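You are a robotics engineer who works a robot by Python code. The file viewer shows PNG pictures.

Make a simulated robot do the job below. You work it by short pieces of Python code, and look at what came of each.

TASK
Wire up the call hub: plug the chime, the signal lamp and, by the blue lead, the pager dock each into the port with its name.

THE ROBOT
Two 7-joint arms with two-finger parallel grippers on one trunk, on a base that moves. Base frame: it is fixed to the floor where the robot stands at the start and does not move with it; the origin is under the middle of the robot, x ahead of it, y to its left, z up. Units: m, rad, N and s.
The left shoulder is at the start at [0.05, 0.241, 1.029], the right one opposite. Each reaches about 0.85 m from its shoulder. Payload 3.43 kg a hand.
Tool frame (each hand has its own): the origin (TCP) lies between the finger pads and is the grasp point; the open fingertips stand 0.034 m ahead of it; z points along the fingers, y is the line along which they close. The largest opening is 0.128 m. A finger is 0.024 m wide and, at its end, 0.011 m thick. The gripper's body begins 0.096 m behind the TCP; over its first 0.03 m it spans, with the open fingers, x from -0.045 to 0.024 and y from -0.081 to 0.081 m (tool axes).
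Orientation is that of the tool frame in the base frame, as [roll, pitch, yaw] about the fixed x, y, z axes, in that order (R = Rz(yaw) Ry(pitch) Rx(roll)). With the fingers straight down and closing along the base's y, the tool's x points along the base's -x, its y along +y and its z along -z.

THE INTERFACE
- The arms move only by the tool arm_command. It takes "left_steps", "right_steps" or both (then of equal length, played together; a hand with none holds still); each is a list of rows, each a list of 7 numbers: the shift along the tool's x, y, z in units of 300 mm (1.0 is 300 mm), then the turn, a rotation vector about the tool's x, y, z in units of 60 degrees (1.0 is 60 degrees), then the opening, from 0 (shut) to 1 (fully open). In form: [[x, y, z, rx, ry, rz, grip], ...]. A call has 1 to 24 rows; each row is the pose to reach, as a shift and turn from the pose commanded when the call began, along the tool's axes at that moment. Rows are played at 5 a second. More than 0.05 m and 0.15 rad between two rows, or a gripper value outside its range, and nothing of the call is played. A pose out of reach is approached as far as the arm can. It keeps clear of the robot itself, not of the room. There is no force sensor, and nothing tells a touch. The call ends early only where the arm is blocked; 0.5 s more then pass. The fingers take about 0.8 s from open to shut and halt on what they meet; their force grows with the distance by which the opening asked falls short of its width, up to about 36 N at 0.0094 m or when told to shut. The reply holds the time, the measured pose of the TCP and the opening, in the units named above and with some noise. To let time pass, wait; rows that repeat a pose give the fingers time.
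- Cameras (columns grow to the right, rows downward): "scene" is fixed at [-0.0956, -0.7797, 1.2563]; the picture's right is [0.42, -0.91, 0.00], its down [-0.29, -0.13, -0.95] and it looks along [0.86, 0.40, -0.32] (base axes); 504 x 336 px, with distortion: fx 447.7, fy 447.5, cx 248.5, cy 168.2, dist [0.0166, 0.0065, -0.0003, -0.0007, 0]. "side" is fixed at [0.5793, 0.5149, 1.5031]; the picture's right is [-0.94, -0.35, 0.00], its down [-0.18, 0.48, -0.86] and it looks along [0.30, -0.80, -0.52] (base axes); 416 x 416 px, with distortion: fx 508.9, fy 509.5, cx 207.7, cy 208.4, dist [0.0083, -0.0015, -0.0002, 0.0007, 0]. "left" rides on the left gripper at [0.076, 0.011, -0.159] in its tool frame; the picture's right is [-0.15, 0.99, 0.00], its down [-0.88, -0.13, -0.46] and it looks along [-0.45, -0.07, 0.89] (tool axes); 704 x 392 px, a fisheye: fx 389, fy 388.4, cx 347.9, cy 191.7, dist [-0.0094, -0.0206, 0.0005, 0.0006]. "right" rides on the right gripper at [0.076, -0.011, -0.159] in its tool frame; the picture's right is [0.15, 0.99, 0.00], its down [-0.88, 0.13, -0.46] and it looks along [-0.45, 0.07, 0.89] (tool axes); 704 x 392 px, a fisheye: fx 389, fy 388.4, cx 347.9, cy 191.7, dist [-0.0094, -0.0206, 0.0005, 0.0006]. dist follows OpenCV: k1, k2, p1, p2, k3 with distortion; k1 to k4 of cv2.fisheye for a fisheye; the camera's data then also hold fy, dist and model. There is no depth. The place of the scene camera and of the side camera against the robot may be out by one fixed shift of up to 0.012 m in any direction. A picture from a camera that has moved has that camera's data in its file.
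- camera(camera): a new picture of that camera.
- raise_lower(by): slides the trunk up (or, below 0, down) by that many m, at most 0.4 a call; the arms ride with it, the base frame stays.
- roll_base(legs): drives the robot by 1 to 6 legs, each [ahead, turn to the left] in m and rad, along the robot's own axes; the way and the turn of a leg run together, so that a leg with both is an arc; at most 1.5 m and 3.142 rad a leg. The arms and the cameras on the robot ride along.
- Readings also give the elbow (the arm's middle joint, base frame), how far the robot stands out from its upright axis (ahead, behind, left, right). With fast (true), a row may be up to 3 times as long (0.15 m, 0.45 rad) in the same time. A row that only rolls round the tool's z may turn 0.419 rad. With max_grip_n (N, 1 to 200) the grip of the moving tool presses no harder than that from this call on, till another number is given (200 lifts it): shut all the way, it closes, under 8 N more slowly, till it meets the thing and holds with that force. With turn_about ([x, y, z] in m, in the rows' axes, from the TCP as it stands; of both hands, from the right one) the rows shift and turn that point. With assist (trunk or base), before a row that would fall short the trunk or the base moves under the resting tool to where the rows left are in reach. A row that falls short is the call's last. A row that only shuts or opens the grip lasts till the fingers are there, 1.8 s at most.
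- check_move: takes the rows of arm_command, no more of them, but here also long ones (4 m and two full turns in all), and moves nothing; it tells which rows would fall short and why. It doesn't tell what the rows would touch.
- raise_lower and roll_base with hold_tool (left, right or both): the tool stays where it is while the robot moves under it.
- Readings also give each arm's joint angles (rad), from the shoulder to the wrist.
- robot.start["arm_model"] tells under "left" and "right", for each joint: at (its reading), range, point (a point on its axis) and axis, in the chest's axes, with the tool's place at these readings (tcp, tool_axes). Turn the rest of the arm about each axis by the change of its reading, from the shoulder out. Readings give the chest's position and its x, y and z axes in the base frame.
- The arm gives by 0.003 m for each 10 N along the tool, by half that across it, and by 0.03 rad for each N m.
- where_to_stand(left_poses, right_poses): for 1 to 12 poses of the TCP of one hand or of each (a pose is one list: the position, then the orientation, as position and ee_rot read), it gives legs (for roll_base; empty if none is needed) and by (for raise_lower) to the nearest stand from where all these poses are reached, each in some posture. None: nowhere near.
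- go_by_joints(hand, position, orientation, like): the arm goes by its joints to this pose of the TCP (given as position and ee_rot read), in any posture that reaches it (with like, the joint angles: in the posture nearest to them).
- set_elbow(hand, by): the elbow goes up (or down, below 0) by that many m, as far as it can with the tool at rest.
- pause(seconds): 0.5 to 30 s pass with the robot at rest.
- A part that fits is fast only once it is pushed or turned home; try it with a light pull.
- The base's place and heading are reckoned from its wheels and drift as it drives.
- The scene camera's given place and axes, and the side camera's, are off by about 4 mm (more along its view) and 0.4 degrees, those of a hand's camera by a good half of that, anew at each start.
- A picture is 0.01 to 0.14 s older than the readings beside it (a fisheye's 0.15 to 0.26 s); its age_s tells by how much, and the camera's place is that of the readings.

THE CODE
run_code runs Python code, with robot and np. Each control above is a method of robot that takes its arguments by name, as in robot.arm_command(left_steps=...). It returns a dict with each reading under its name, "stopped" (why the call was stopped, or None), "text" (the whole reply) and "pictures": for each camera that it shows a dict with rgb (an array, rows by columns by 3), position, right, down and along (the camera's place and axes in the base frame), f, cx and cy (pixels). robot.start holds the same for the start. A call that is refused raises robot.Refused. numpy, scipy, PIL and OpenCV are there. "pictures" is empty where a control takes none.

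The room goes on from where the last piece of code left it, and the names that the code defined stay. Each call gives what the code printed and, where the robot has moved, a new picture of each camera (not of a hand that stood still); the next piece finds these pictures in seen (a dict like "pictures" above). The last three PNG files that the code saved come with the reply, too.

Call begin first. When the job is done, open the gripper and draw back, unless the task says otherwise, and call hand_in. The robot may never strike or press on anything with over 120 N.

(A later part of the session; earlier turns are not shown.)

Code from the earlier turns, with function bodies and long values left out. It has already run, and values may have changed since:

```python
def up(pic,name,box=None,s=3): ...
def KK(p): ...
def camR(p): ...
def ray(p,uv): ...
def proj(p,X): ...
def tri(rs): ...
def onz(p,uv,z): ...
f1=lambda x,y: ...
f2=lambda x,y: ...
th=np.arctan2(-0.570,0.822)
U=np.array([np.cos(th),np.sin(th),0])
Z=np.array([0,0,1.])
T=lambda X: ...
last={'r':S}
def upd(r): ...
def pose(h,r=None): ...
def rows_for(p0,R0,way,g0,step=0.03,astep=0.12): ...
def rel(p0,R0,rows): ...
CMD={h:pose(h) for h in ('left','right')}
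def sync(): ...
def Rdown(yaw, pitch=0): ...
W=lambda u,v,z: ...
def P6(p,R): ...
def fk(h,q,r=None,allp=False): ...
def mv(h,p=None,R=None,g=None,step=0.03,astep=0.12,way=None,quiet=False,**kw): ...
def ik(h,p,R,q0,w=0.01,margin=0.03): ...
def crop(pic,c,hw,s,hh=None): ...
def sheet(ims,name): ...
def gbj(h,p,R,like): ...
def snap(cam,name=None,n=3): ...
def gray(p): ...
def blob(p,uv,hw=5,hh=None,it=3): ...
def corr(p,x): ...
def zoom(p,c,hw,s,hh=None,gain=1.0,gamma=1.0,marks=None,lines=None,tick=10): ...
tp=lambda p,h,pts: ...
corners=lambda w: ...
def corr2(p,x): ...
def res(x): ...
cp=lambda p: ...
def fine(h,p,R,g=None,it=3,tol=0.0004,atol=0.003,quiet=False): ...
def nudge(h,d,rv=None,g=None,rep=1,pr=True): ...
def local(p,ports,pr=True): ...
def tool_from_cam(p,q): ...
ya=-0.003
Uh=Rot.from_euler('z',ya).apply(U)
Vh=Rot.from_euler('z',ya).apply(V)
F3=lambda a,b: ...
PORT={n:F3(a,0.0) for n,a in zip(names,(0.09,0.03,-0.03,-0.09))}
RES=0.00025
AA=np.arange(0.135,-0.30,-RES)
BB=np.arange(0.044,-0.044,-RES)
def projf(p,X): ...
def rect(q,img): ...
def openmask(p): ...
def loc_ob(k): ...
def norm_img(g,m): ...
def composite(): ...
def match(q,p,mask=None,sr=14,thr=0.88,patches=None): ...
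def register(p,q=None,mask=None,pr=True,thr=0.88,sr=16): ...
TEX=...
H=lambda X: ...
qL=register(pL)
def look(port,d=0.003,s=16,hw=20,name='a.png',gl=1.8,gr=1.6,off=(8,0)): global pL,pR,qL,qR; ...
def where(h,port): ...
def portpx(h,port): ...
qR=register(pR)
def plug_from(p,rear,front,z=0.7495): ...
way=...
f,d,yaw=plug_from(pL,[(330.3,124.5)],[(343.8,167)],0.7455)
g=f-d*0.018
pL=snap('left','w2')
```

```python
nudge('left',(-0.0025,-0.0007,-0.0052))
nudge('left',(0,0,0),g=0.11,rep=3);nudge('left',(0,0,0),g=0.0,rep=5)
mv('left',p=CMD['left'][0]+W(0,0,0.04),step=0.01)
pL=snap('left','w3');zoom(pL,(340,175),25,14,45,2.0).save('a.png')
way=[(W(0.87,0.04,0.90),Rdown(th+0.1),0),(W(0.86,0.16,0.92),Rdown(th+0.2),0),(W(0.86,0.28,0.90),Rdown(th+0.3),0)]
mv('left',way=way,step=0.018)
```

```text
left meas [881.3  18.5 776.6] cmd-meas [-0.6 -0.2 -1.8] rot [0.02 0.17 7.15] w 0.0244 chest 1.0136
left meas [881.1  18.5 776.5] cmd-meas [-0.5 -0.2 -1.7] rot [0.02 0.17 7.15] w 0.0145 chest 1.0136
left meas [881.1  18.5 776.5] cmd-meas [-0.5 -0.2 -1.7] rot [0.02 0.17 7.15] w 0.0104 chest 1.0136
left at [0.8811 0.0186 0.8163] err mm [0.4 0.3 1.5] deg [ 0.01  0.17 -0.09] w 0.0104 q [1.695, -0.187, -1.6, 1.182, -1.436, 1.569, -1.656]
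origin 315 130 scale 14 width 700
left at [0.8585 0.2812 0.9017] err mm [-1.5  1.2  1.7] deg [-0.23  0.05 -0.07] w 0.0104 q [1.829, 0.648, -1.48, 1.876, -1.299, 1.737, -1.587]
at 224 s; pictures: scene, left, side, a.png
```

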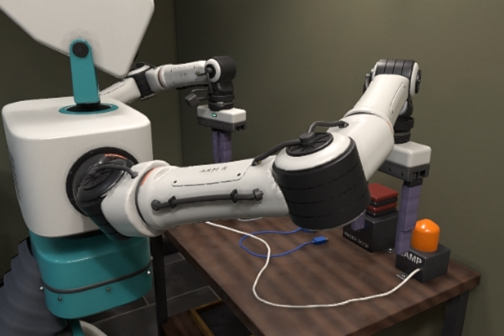

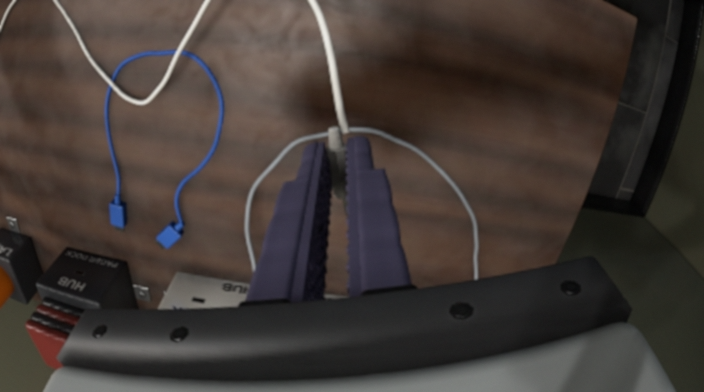

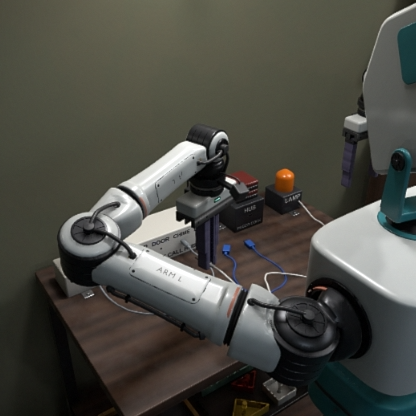

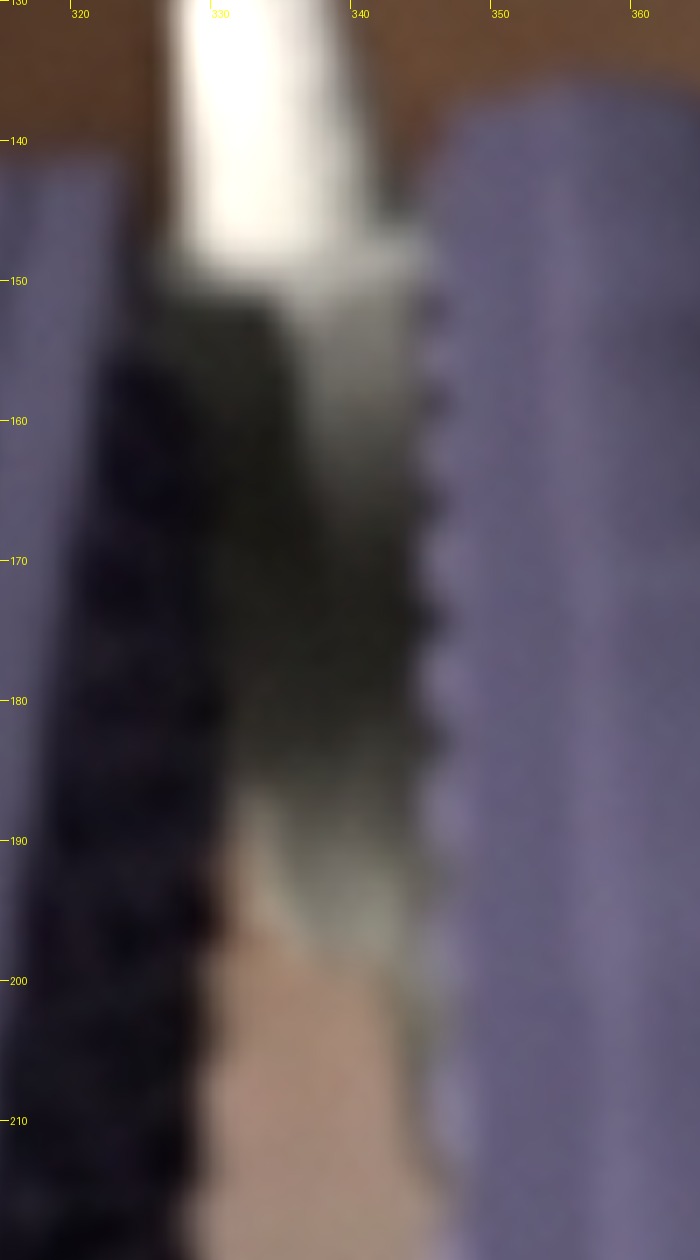

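```python
way=[(W(0.92,0.335,0.85),Rdown(th+0.1),0),(W(1.0268+0.0005,0.2143+0.12,0.8094),Rdown(th),0)]
mv('left',way=way,step=0.015)
mv('right',p=W(0.90,0.05,0.90),R=Rdown(th+0.7,0.6))
mv('right',p=W(0.975,0.215,0.84),R=Rdown(th+0.95,0.95),step=0.02)
look('lamp',d=0.01)
```

```text
left at [1.0272 0.3363 0.8121] err mm [-0.1  2.   2.7] deg [ 0.09  0.06 -0.19] w 0.0104 q [1.628, 0.48, -1.559, 1.175, -1.538, 1.625, -2.456]
right at [0.9004 0.0544 0.9021] err mm [0.4 4.4 2.1] deg [-0.09 -0.15  0.22] w 0.0898 q [1.984, 0.852, -1.74, 2.194, -1.655, 1.056, -2.419]
right at [0.9761 0.2141 0.84  ] err mm [ 1.1 -0.9  0. ] deg [-0.   -0.1   0.27] w 0.0898 q [1.618, 0.497, -1.754, 1.861, -2.206, 0.588, -2.349]
left n 10 corr [-2.5  0.7 -1.4 -2.9  7.2  2.4] med res [0.07 0.1 ] max [0.28 0.49]
right n 24 corr [-0.3 -1.1 -1.8 -4.3  2.1  0.1] med res [0.02 0.04] max [0.18 0.18]
origin 329 196 scale 16 width 640
origin 321 119 scale 16 width 640
port L [[348.9017 231.1818]
 [346.2902 216.4975]] R [[332.6058 144.1987]
 [342.428  143.8329]]
at 234 s; pictures: scene, right, left, side, a.png
```

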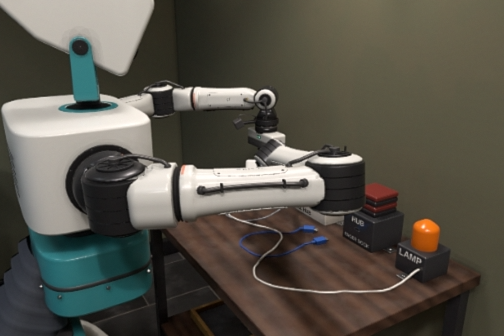

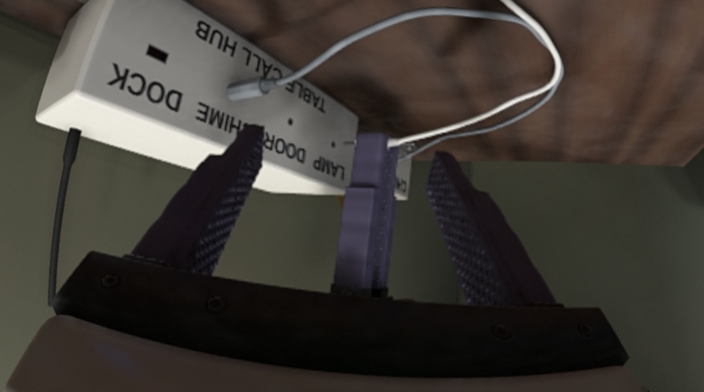

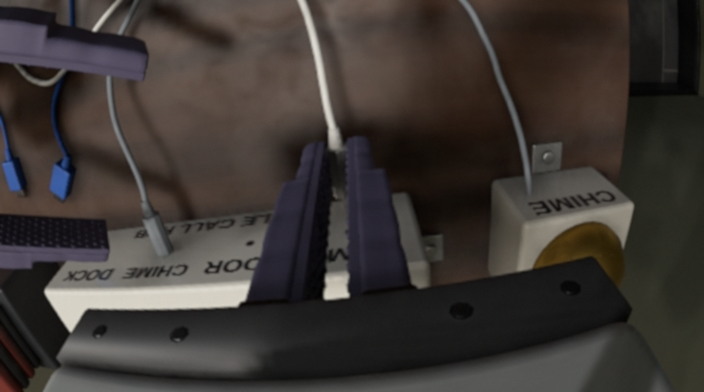

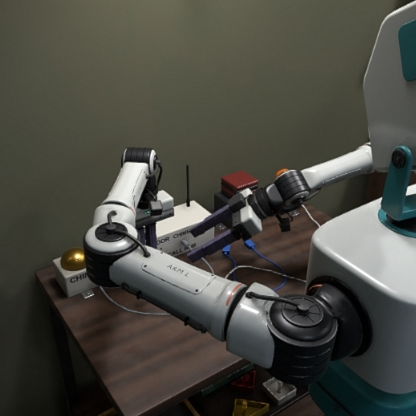

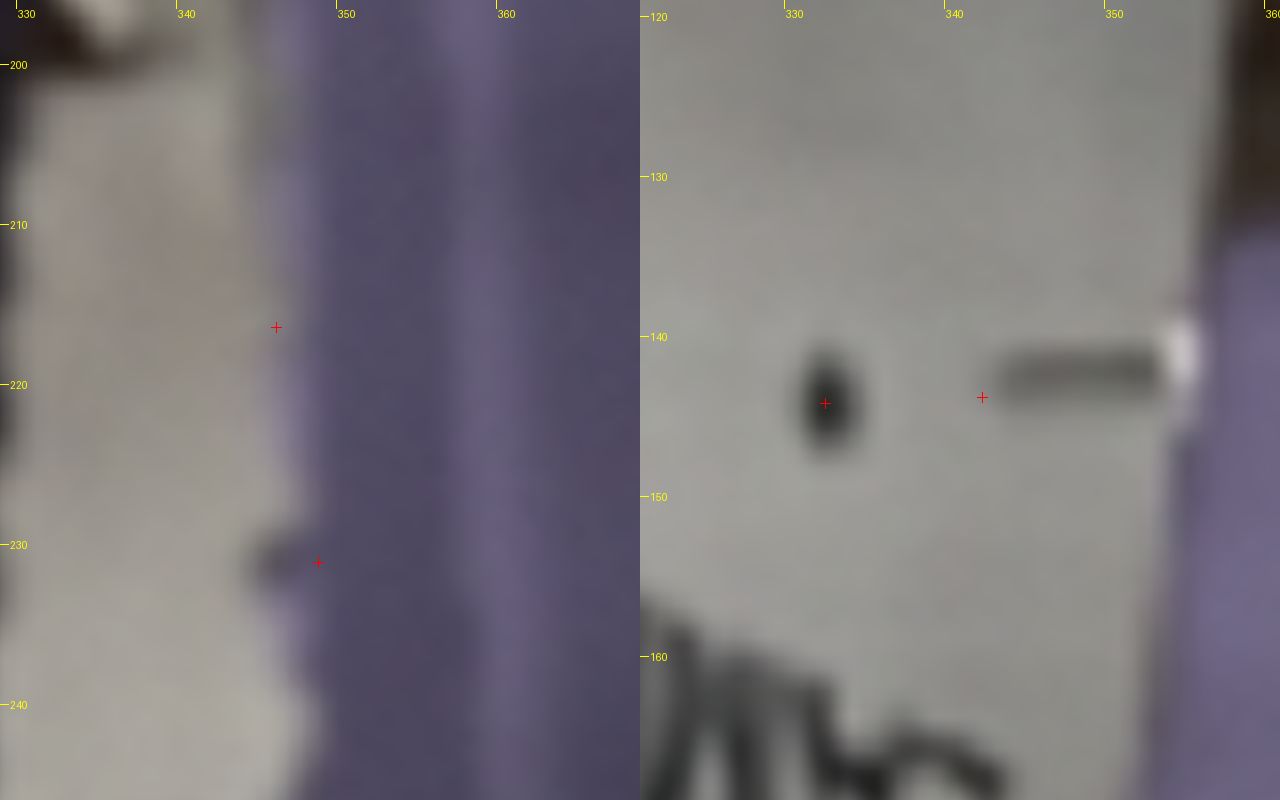

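```python
X,e=tri([ray(qL,(347.2,215.3)),ray(qR,(343.2,142.7))]);dd=H(X-PORT['lamp']);print(dd*1000,e*1000)
nudge('left',(-0.003-dd[0],-dd[1],-dd[2]),rep=2)
look('lamp',d=0.003)
```

```text
[-10.1435   0.5686  -1.1358] [0.1082 0.1082]
left meas [1033.7  333.3  811.7] cmd-meas [ 0.8  0.4 -1.2] rot [-0.03  0.17 -0.3 ] w 0.0104 chest 1.0184
left n 10 corr [-1.2  0.3 -0.4 -2.   6.   3.5] med res [0.06 0.09] max [0.32 0.36]
right n 23 corr [-0.3 -1.2 -1.8 -4.2  2.3  0.1] med res [0.02 0.05] max [0.2  0.21]
origin 329 184 scale 16 width 640
origin 321 119 scale 16 width 640
port L [[349.0929 219.1237]
 [348.3128 214.6302]] R [[332.5116 144.1332]
 [335.4254 144.0225]]
at 235 s; pictures: scene, left, side, a.png
```

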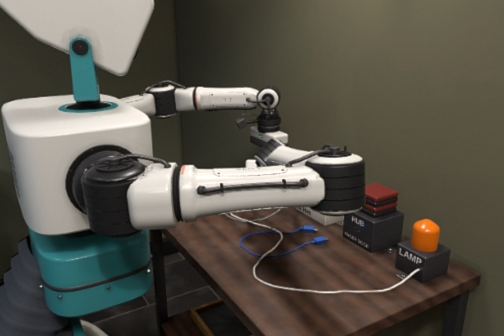

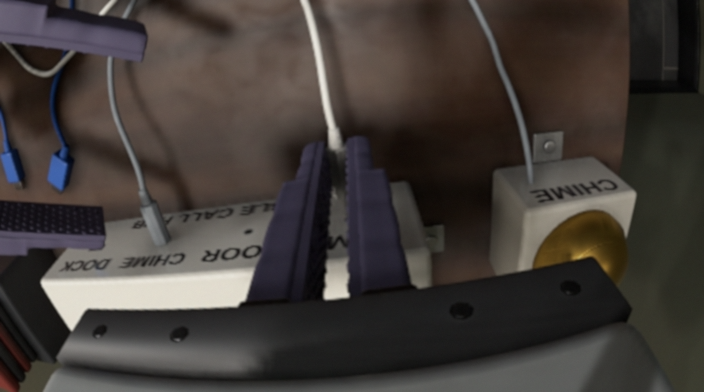

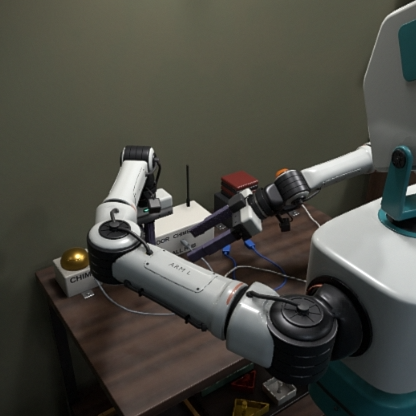

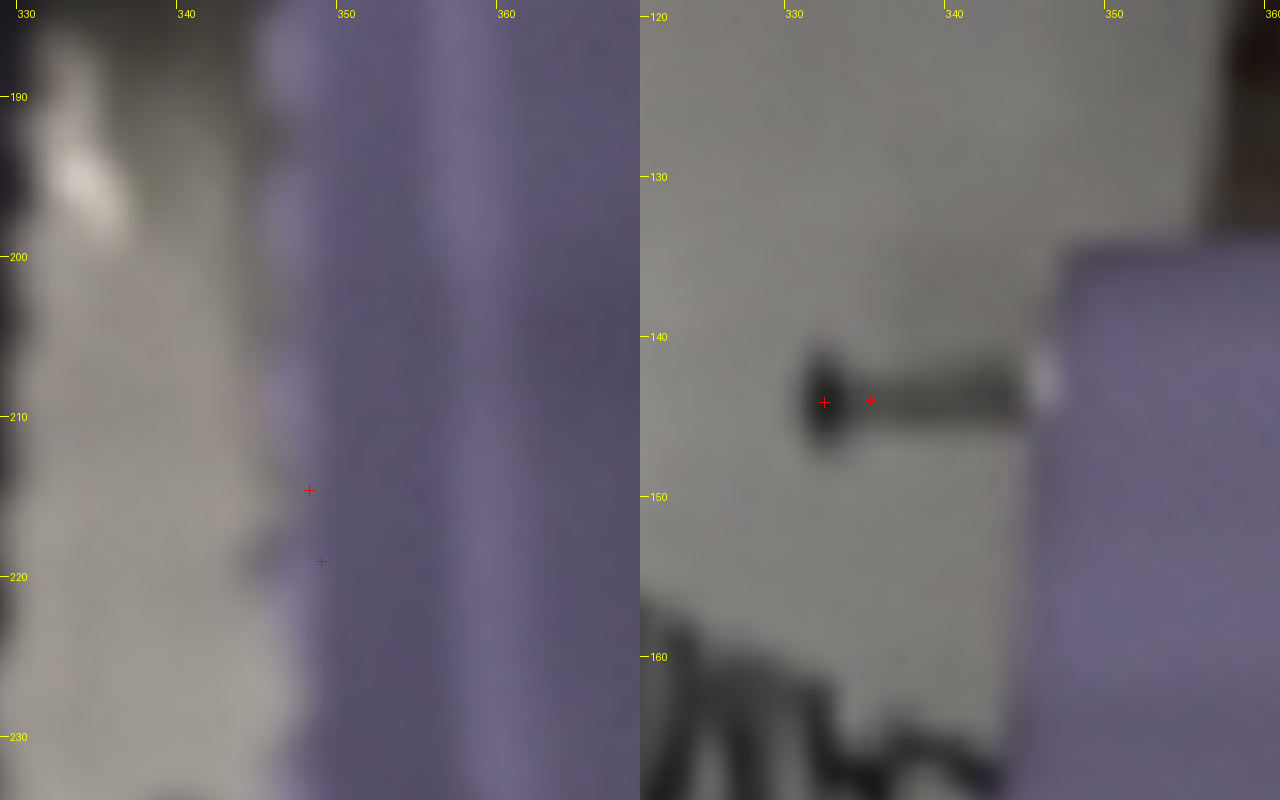

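```python
nudge('left',(0.001,0.0006,0),rep=2);c=portpx('left','lamp');lx=lambda y:344.25+(y-194.4)*0.14
print(c,c[0]-lx(c[1]))
if abs(c[0]-lx(c[1]))<0.8:
    for d in (0.003,0.003):
        nudge('left',(d,0,0));c=portpx('left','lamp');print('   ',c,c[0]-lx(c[1]))
look('lamp')
```

```text
left meas [1036.   334.8  811.7] cmd-meas [-0.5 -0.5 -1.2] rot [-0.09  0.11 -0.07] w 0.0104 chest 1.0184
[348.212  215.9892] 0.9395530604743385
left n 9 corr [-1.6  0.8 -1.4 -0.3  9.1  0.5] med res [0.08 0.11] max [0.22 0.65]
right n 23 corr [-0.3 -1.2 -1.8 -4.3  2.3  0.1] med res [0.02 0.05] max [0.21 0.23]
origin 328 181 scale 16 width 640
origin 321 119 scale 16 width 640
port L [[348.0307 215.9364]
 [347.2502 211.4074]] R [[332.5257 144.1309]
 [335.4394 144.0204]]
at 238 s; pictures: scene, side, a.png
```

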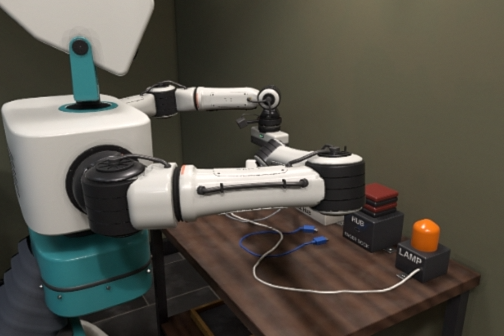

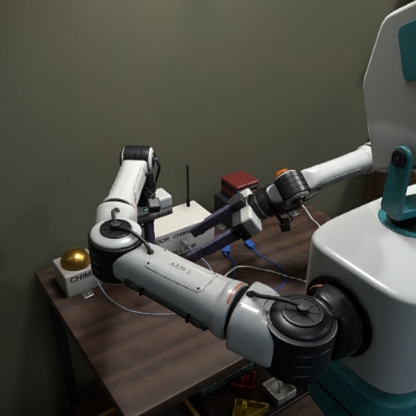

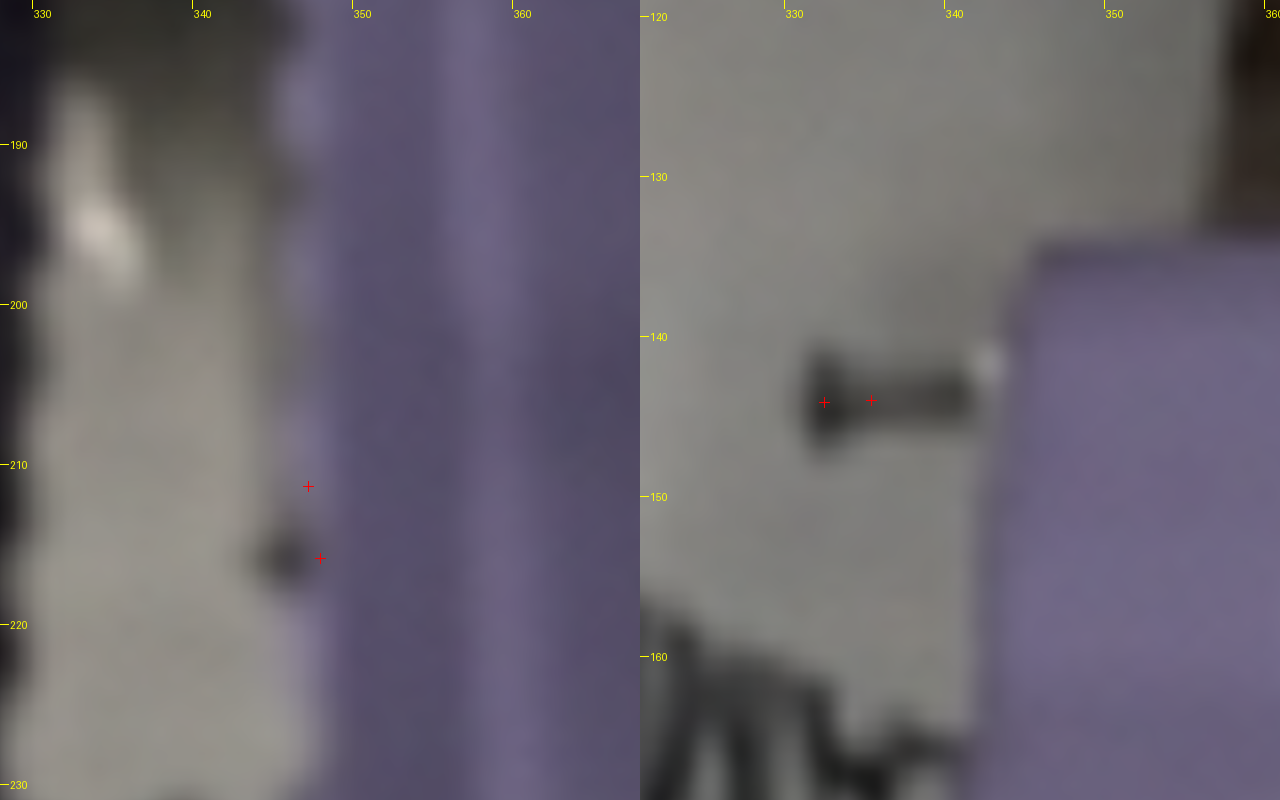

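```python
u0=CMD['left'][0]@U;y0=215.95
def rep_(h,port):
    c=portpx(h,port);adv=(y0-c[1])/1.56;cm=(CMD[h][0]@U-u0)*1000;print('    px',c.round(2),'lat',round(c[0]-lx(c[1]),2),'advance',round(adv,1),'cmd',round(cm,1));return adv,cm
nudge('left',(0.0005,0.00035,0));rep_('left','lamp')
for i,d in enumerate((0.003,0.003,0.003,0.003,0.002,0.002,0.0015,0.0015)):
    nudge('left',(d,0,0),rv=(0,-0.0035 if i in(2,3,4,5) else 0,0));adv,cm=rep_('left','lamp')
    if cm-adv>(3.5 if adv<3 else 5.0): break
look('lamp',gl=2.2)
```

```text
left meas [1035.8  334.6  811.7] cmd-meas [ 0.2  0.1 -1.2] rot [ 0.03 -0.06 -0.13] w 0.0104 chest 1.0184
    px [348.13 215.94] lat 0.87 advance 0.0 cmd 0.5
left meas [1037.2  333.8  812.8] cmd-meas [ 1.8  0.9 -2.3] rot [-0.21  0.17 -0.13] w 0.0104 chest 1.0184
    px [347.15 212.39] lat 0.38 advance 2.3 cmd 3.5
left meas [1040.9  334.1  811.5] cmd-meas [ 1.1  0.6 -1. ] rot [-0.21  0.23 -0.13] w 0.0104 chest 1.0184
    px [346.75 208.95] lat 0.47 advance 4.5 cmd 6.5
left meas [1043.7  335.3  813.5] cmd-meas [ 1.3 -0.6 -3. ] rot [-0.09  0.17 -0.3 ] w 0.0104 chest 1.0184
    px [346.13 204.63] lat 0.45 advance 7.3 cmd 9.5
left meas [1045.1  333.4  812.8] cmd-meas [ 2.9  1.2 -2.3] rot [ 0.09  0.23 -0.25] w 0.0104 chest 1.0184
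    px [346.18 202.03] lat 0.86 advance 8.9 cmd 12.5
left meas [1047.2  335.3  812.2] cmd-meas [ 2.8 -0.6 -1.7] rot [-0.03  0.4  -0.3 ] w 0.0104 chest 1.0184
    px [345.74 201.09] lat 0.56 advance 9.5 cmd 14.5
left meas [1048.4  334.1  811.7] cmd-meas [ 3.6  0.5 -1.2] rot [0.09 0.06 0.16] w 0.0104 chest 1.0184
    px [344.14 195.39] lat -0.25 advance 13.2 cmd 16.5
left meas [1050.6  334.7  812.9] cmd-meas [ 2.8 -0.1 -2.4] rot [0.09 0.11 0.16] w 0.0104 chest 1.0184
    px [344.72 193.68] lat 0.57 advance 14.3 cmd 18.0
left meas [1050.8  334.7  813. ] cmd-meas [ 4.2 -0.  -2.5] rot [0.03 0.34 0.1 ] w 0.0104 chest 1.0177
    px [344.84 193.56] lat 0.71 advance 14.4 cmd 19.5
left n 6 corr [-0.9  0.  -0.1 -2.8  4.9  0.6] med res [0.07 0.06] max [0.41 0.26]
right n 20 corr [-0.4 -2.6 -1.7 -4.   1.3 -0.9] med res [0.03 0.03] max [0.33 0.12]
origin 325 159 scale 16 width 640
origin 320 118 scale 16 width 640
port L [[344.8474 193.5536]
 [344.0194 188.6781]] R [[332.065  143.2519]
 [334.9696 143.1391]]
at 248 s; pictures: scene, left, side, a.png
```

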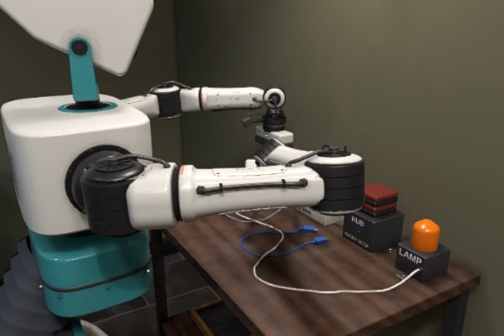

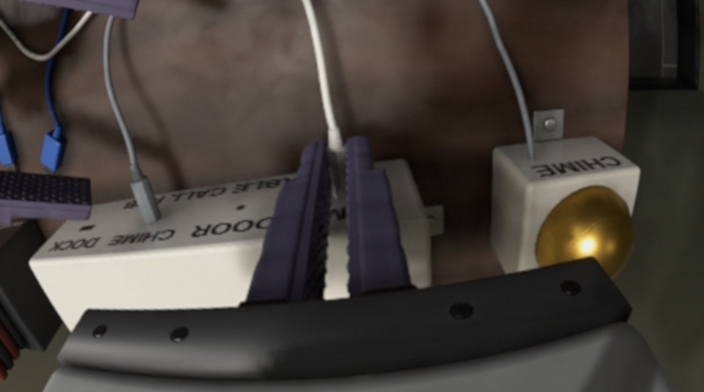

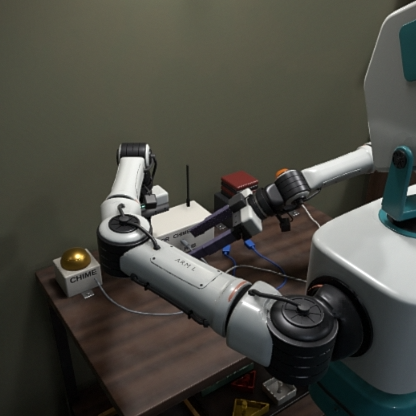

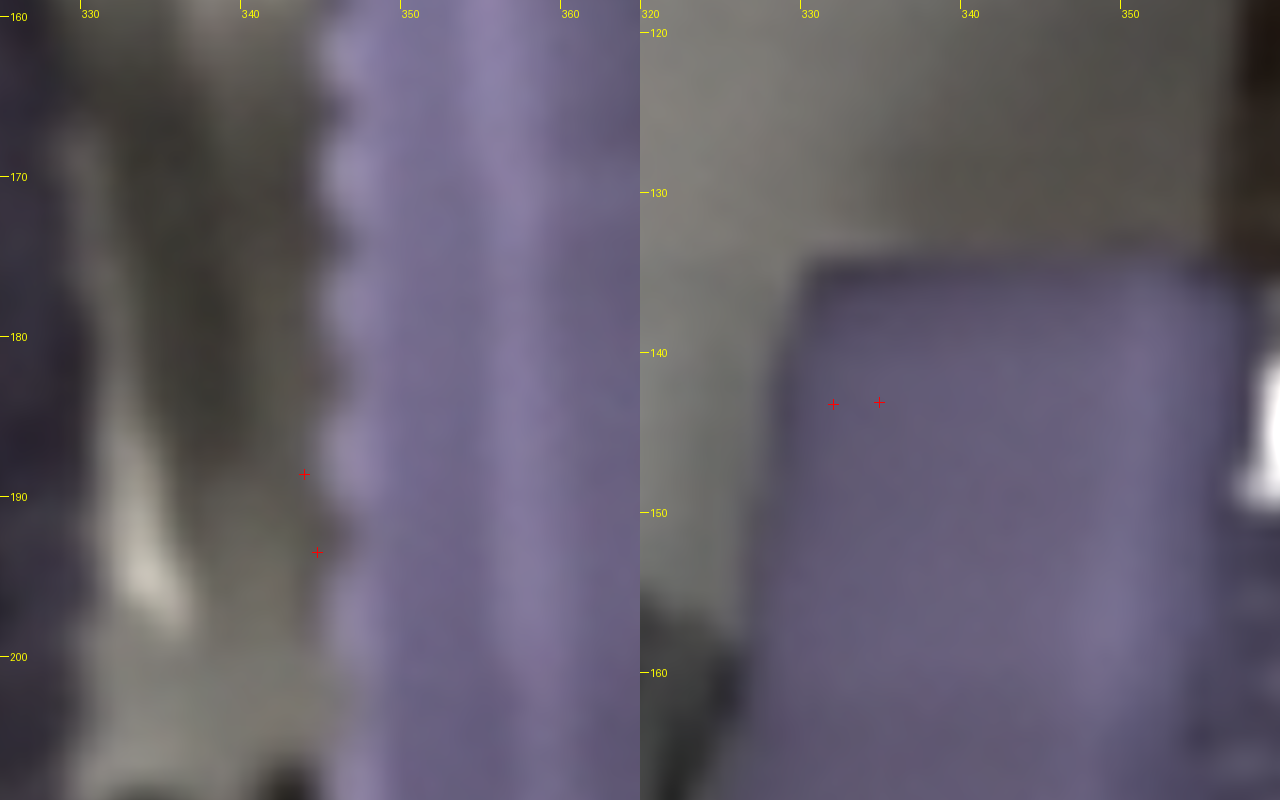

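```python
nudge('left',(-0.0045,0,0),rv=(0,0.014,0));rep_('left','lamp')
nudge('left',(-0.0013,0,0));rep_('left','lamp')
nudge('left',(0.0033,0,0));rep_('left','lamp')
nudge('left',(-0.0015,0,0));rep_('left','lamp')
nudge('left',(0,0,0),g=0.2,rep=4)
mv('left',p=CMD['left'][0]+W(-0.004,0,0.05),step=0.01)
pR=snap('right');qR=register(pR);b=proj(qR,[PORT['lamp'],PORT['lamp']-Uh*0.028]);zoom(pR,b[0]+[15,0],40,12,25,1.4,marks=b).save('b.png')
mv('right',p=W(0.93,0.05,0.89),R=Rdown(th+0.7,0.7),step=0.02)
mv('left',p=W(0.96,0.36,0.93),g=0.7)
mv('right',p=W(0.97,0.05,0.87),R=Rdown(th),g=1.0)
pR=snap('right','b3');up(pR,'a.png',None,2)
```

```text
left meas [1050.7  334.8  813. ] cmd-meas [-0.3 -0.1 -2.5] rot [-0.15  0.34 -0.07] w 0.0104 chest 1.018
    px [345.02 193.65] lat 0.87 advance 14.3 cmd 15.0
left meas [1050.6  334.8  812.8] cmd-meas [-1.4 -0.1 -2.3] rot [-0.21 -0.11 -0.02] w 0.0104 chest 1.018
    px [344.62 193.75] lat 0.46 advance 14.2 cmd 13.7
left meas [1050.7  334.8  813. ] cmd-meas [ 1.7 -0.1 -2.5] rot [-0.15  0.29 -0.07] w 0.0104 chest 1.018
    px [344.64 193.75] lat 0.48 advance 14.2 cmd 17.0
left meas [1050.7  334.8  812.9] cmd-meas [ 0.2 -0.1 -2.4] rot [-0.15  0.17 -0.07] w 0.0104 chest 1.018
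    px [344.81 193.65] lat 0.67 advance 14.3 cmd 15.5
left meas [1051.5  334.3  811. ] cmd-meas [-0.6  0.4 -0.5] rot [-0.03  0.23 -0.13] w 0.0257 chest 1.018
left at [1.0483 0.3349 0.8623] err mm [1.3 0.3 1.8] deg [-0.15  0.23 -0.13] w 0.0257 q [1.707, 0.389, -1.548, 0.979, -1.504, 1.702, -2.552]
right n 23 corr [-0.7 -2.6 -1.5 -3.8  2.  -1. ] med res [0.03 0.05] max [0.19 0.34]
origin 308 119 scale 12 width 960
right at [0.9302 0.0513 0.8894] err mm [ 0.2  1.3 -0.6] deg [-0.05 -0.12 -0.04] w 0.0898 q [1.941, 0.888, -1.787, 2.171, -1.78, 0.929, -2.424]
left at [0.9561 0.3603 0.9303] err mm [-3.9  0.3  0.3] deg [ 0.03 -0.4  -0.07] w 0.0892 q [1.852, 0.661, -1.501, 1.456, -1.377, 1.829, -2.32]
right at [0.9692 0.0515 0.8701] err mm [-0.8  1.5  0.1] deg [ 0.03  0.46 -0.13] w 0.1277 q [1.923, 0.346, -1.82, 1.349, -1.215, 1.531, -2.178]
at 262 s; pictures: scene, right, left, side, b.png, a.png
```

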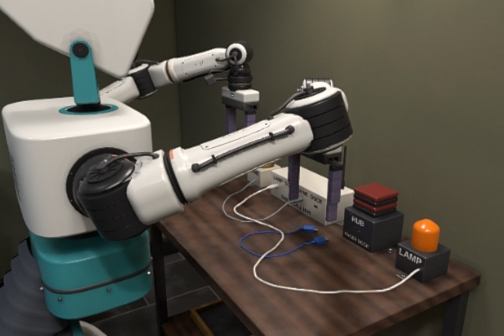

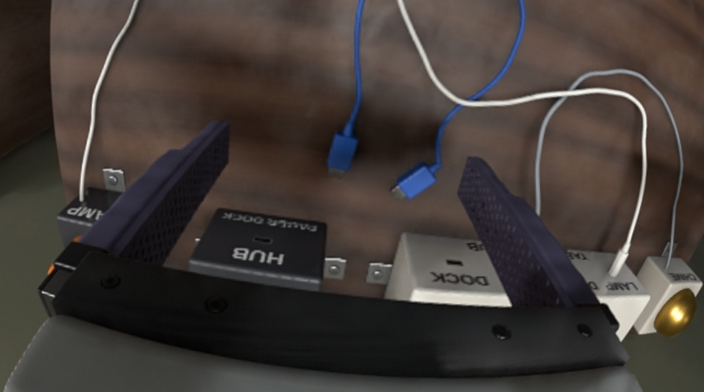

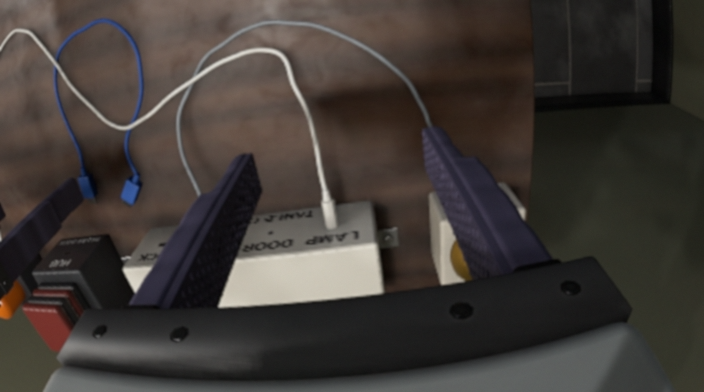

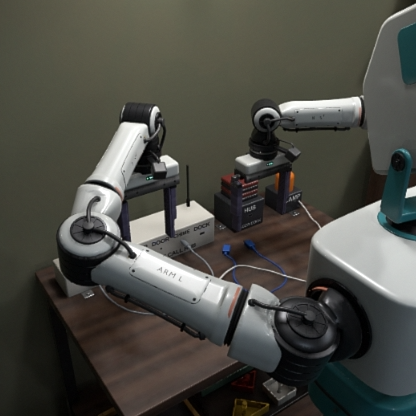

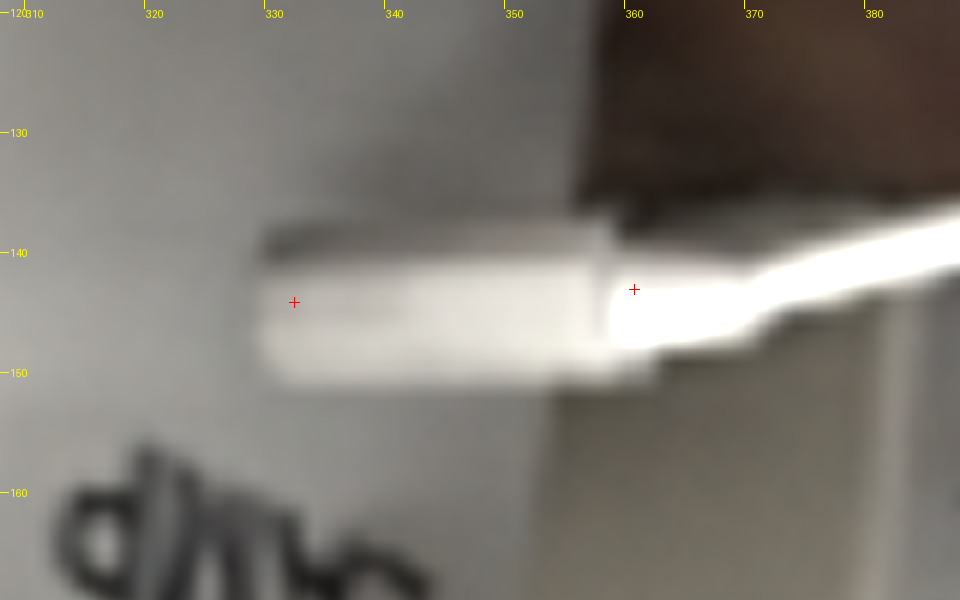

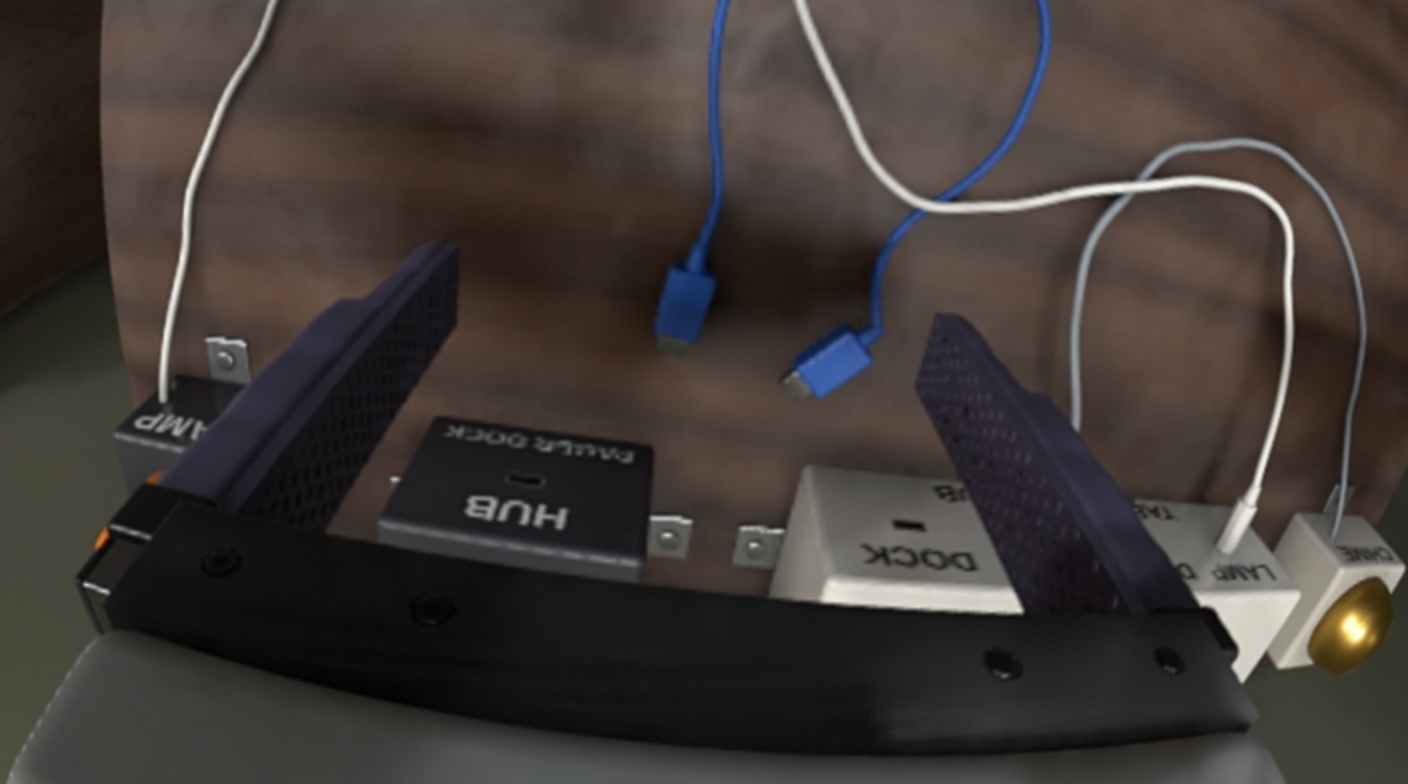

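```python
mv('right',p=W(1.0,0.05,0.815),g=0.3,step=0.02)
pR=snap('right','b4')
t={'f32':np.repeat(TEX[...,None],3,2)*70}
sheet([zoom(pR,(348,145),45,8,50,1.8),zoom(t,(1519,176),50,7,30,tick=20)],'a.png')
```

```text
right at [0.9995 0.0512 0.8143] err mm [-0.5  1.2 -0.7] deg [ 0.03  0.11 -0.19] w 0.0383 q [1.81, 0.298, -1.854, 1.236, -1.283, 1.454, -2.246]
origin 303 95 scale 8 width 720
origin 1469 146 scale 7 width 700
at 264 s; pictures: scene, right, side, a.png
```

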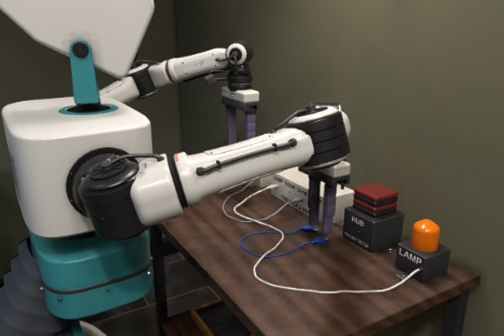

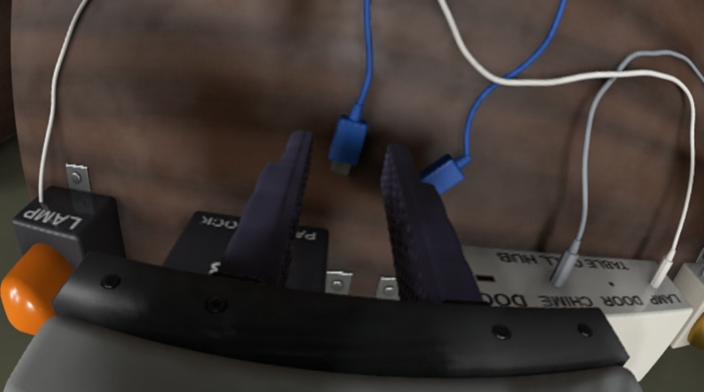

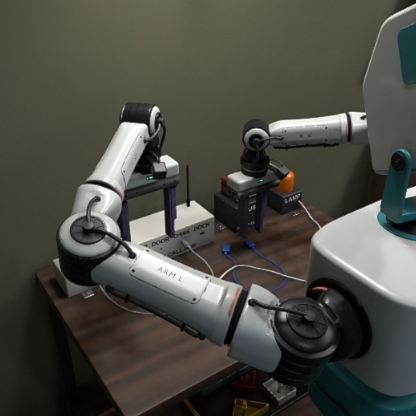

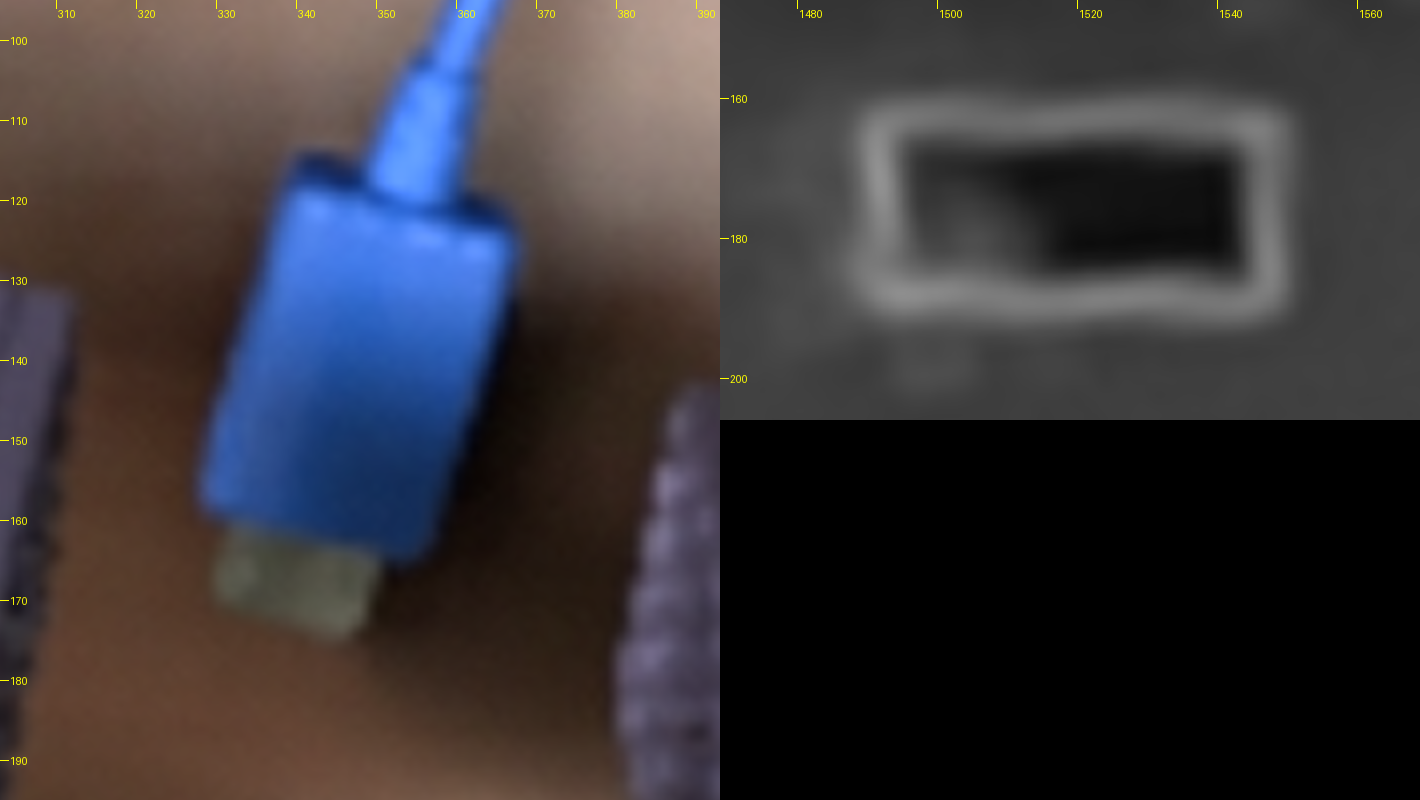

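```python
PORT['hub']=F3(AA[0]-1519.5*RES,BB[0]-175.7*RES);print(T(PORT['hub']))
f,d,yaw=plug_from(pR,[(338.5,117.5),(367.8,124.5)],[(327.3,159),(355.3,166.5)])
g=f-d*0.0165
mv('right',p=[g[0],g[1],0.793],R=Rdown(yaw),g=0.27,step=0.012)
mv('right',p=[g[0],g[1],0.7752],step=0.008)
nudge('right',(0,0,0),g=0.17,rep=3);nudge('right',(0,0,0),g=0,rep=5)
mv('right',p=CMD['right'][0]+W(0,0,0.03),step=0.01)
thh=th+ya
mv('right',p=PORT['hub']-Uh*(0.0165+0.008+0.010)+Z*0.0305,R=Rdown(thh),step=0.012)
q,e,ea=ik('left',W(0.985,0.11,0.825),Rdown(th-0.85,0.95),np.array(last['r']['left_joint angles']));print(q,e,ea)
pR=snap('right','b5');zoom(pR,(345,180),40,9,50,2.0).save('a.png')
```

```text
[ 1.0696 -0.0028  0.7803]
rear [0.987  0.0501 0.7495] front [1.0146 0.047  0.7495] len 0.027790960065169356 wid 0.01780897702577631 0.017910386085986857 yaw rel -6.469142933474958
right at [0.998  0.0495 0.7931] err mm [-0.2  0.6  0.1] deg [-0.1  -0.05  0.26] w 0.034 q [1.782, 0.307, -1.873, 1.257, -1.302, 1.412, -2.129]
right at [0.998  0.0478 0.7749] err mm [-0.1 -1.  -0.3] deg [-0.08  0.07  0.26] w 0.034 q [1.751, 0.304, -1.883, 1.253, -1.321, 1.384, -2.129]
right meas [998.   47.8 775. ] cmd-meas [0.1 1.  0.2] rot [-0.09  0.06 -6.2 ] w 0.0214 chest 1.0138
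right meas [998.   47.8 775.1] cmd-meas [0.1 1.  0.1] rot [-0.09  0.06 -6.2 ] w 0.0166 chest 1.0138
right at [0.9982 0.0476 0.8045] err mm [ 0.  -1.3 -0.7] deg [-0.1  -0.05  0.26] w 0.0166 q [1.801, 0.305, -1.876, 1.251, -1.285, 1.424, -2.135]
right at [ 1.0359 -0.0035  0.8119] err mm [ 0.9 -0.8  1.1] deg [ 0.03  0.06 -0.02] w 0.0166 q [1.778, 0.346, -1.861, 1.091, -1.295, 1.47, -2.429]
[ 1.3395  0.5821 -1.4728  1.9117 -2.2997  0.7849 -2.4619] 4.9818269296939945e-06 6.754197109344658e-05
origin 305 130 scale 9 width 720
at 272 s; pictures: scene, right, side, a.png
```

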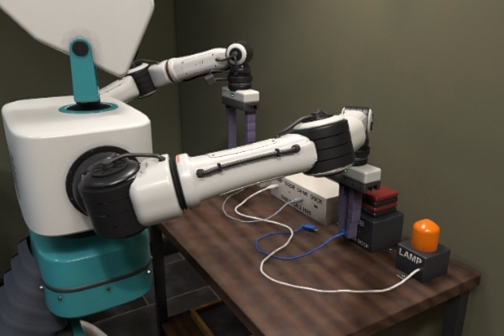

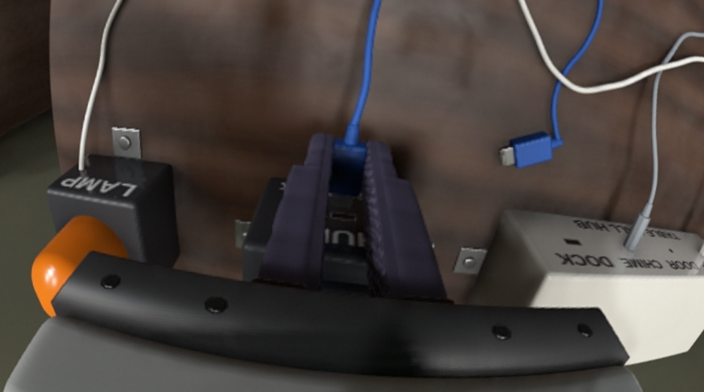

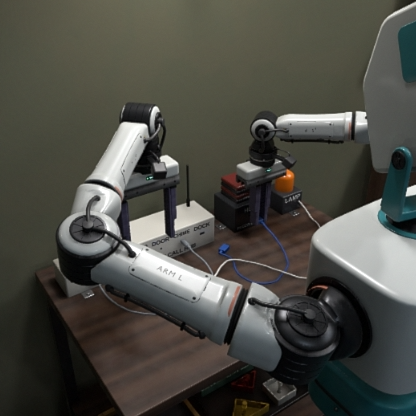

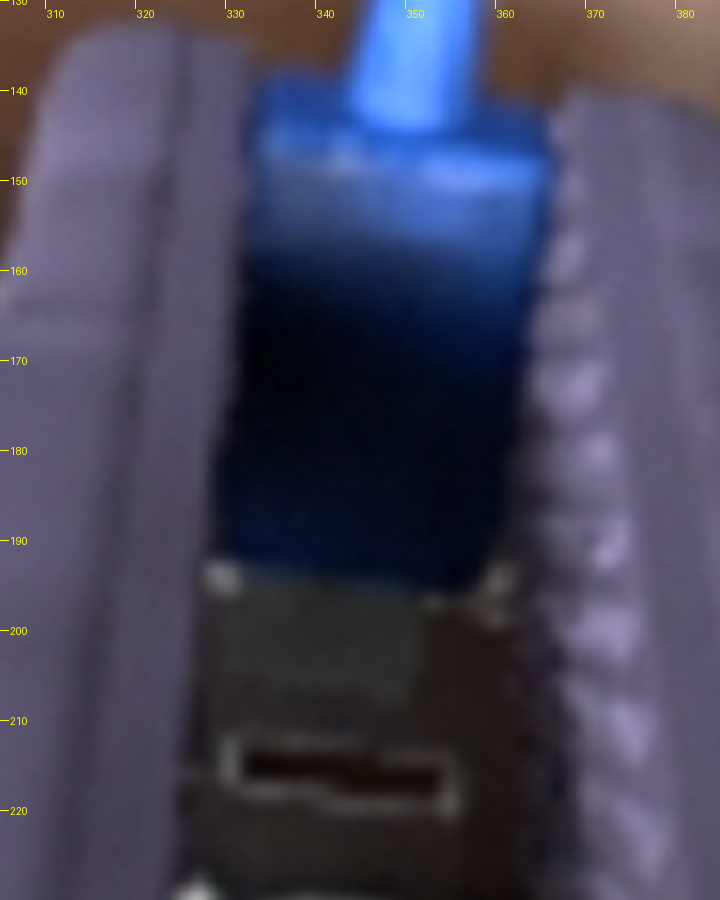

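```python
mv('left',p=W(0.95,0.24,0.89),R=Rdown(th-0.7,0.7))
mv('left',p=W(0.985,0.105,0.825),R=Rdown(th-0.85,0.95),step=0.02)
pL=snap('left',n=6);pR=snap('right',n=6);qL=register(pL);qR=register(pR)
def rectpts(port,d=0,w=0.0137,h=0.0062): return np.array([PORT[port]-Uh*d+Vh*a*w/2+Z*b*h/2 for a,b in((-1,-1),(1,-1),(1,1),(-1,1),(-1,-1))])
a=proj(qL,PORT['hub'])[0];b=proj(qR,PORT['hub'])[0]
sheet([zoom(pL,a+[-15,0],32,12,25,3,0.8,marks=proj(qL,rectpts('hub'))),zoom(pR,b+[0,-10],25,12,25,4,0.8,marks=proj(qR,rectpts('hub')))],'a.png')
```

```text
left at [0.9511 0.2422 0.8928] err mm [1.1 2.2 2.8] deg [-0.02  0.02 -0.27] w 0.0892 q [1.606, 0.876, -1.412, 2.082, -1.815, 1.112, -2.58]
left at [0.9852 0.1035 0.8267] err mm [ 0.2 -1.5  1.7] deg [ 0.12  0.04 -0.23] w 0.0892 q [1.351, 0.567, -1.482, 1.901, -2.295, 0.784, -2.457]
left n 14 corr [-2.8  0.3 -4.  -1.5  1.5 -0.8] med res [0.03 0.05] max [0.34 0.18]
right n 6 corr [-1.   0.1  0.1 -0.5 -0.   3.7] med res [0.05 0.05] max [1.87 0.96]
origin 295 134 scale 12 width 768
origin 318 182 scale 12 width 600
at 278 s; pictures: scene, left, side, a.png
```

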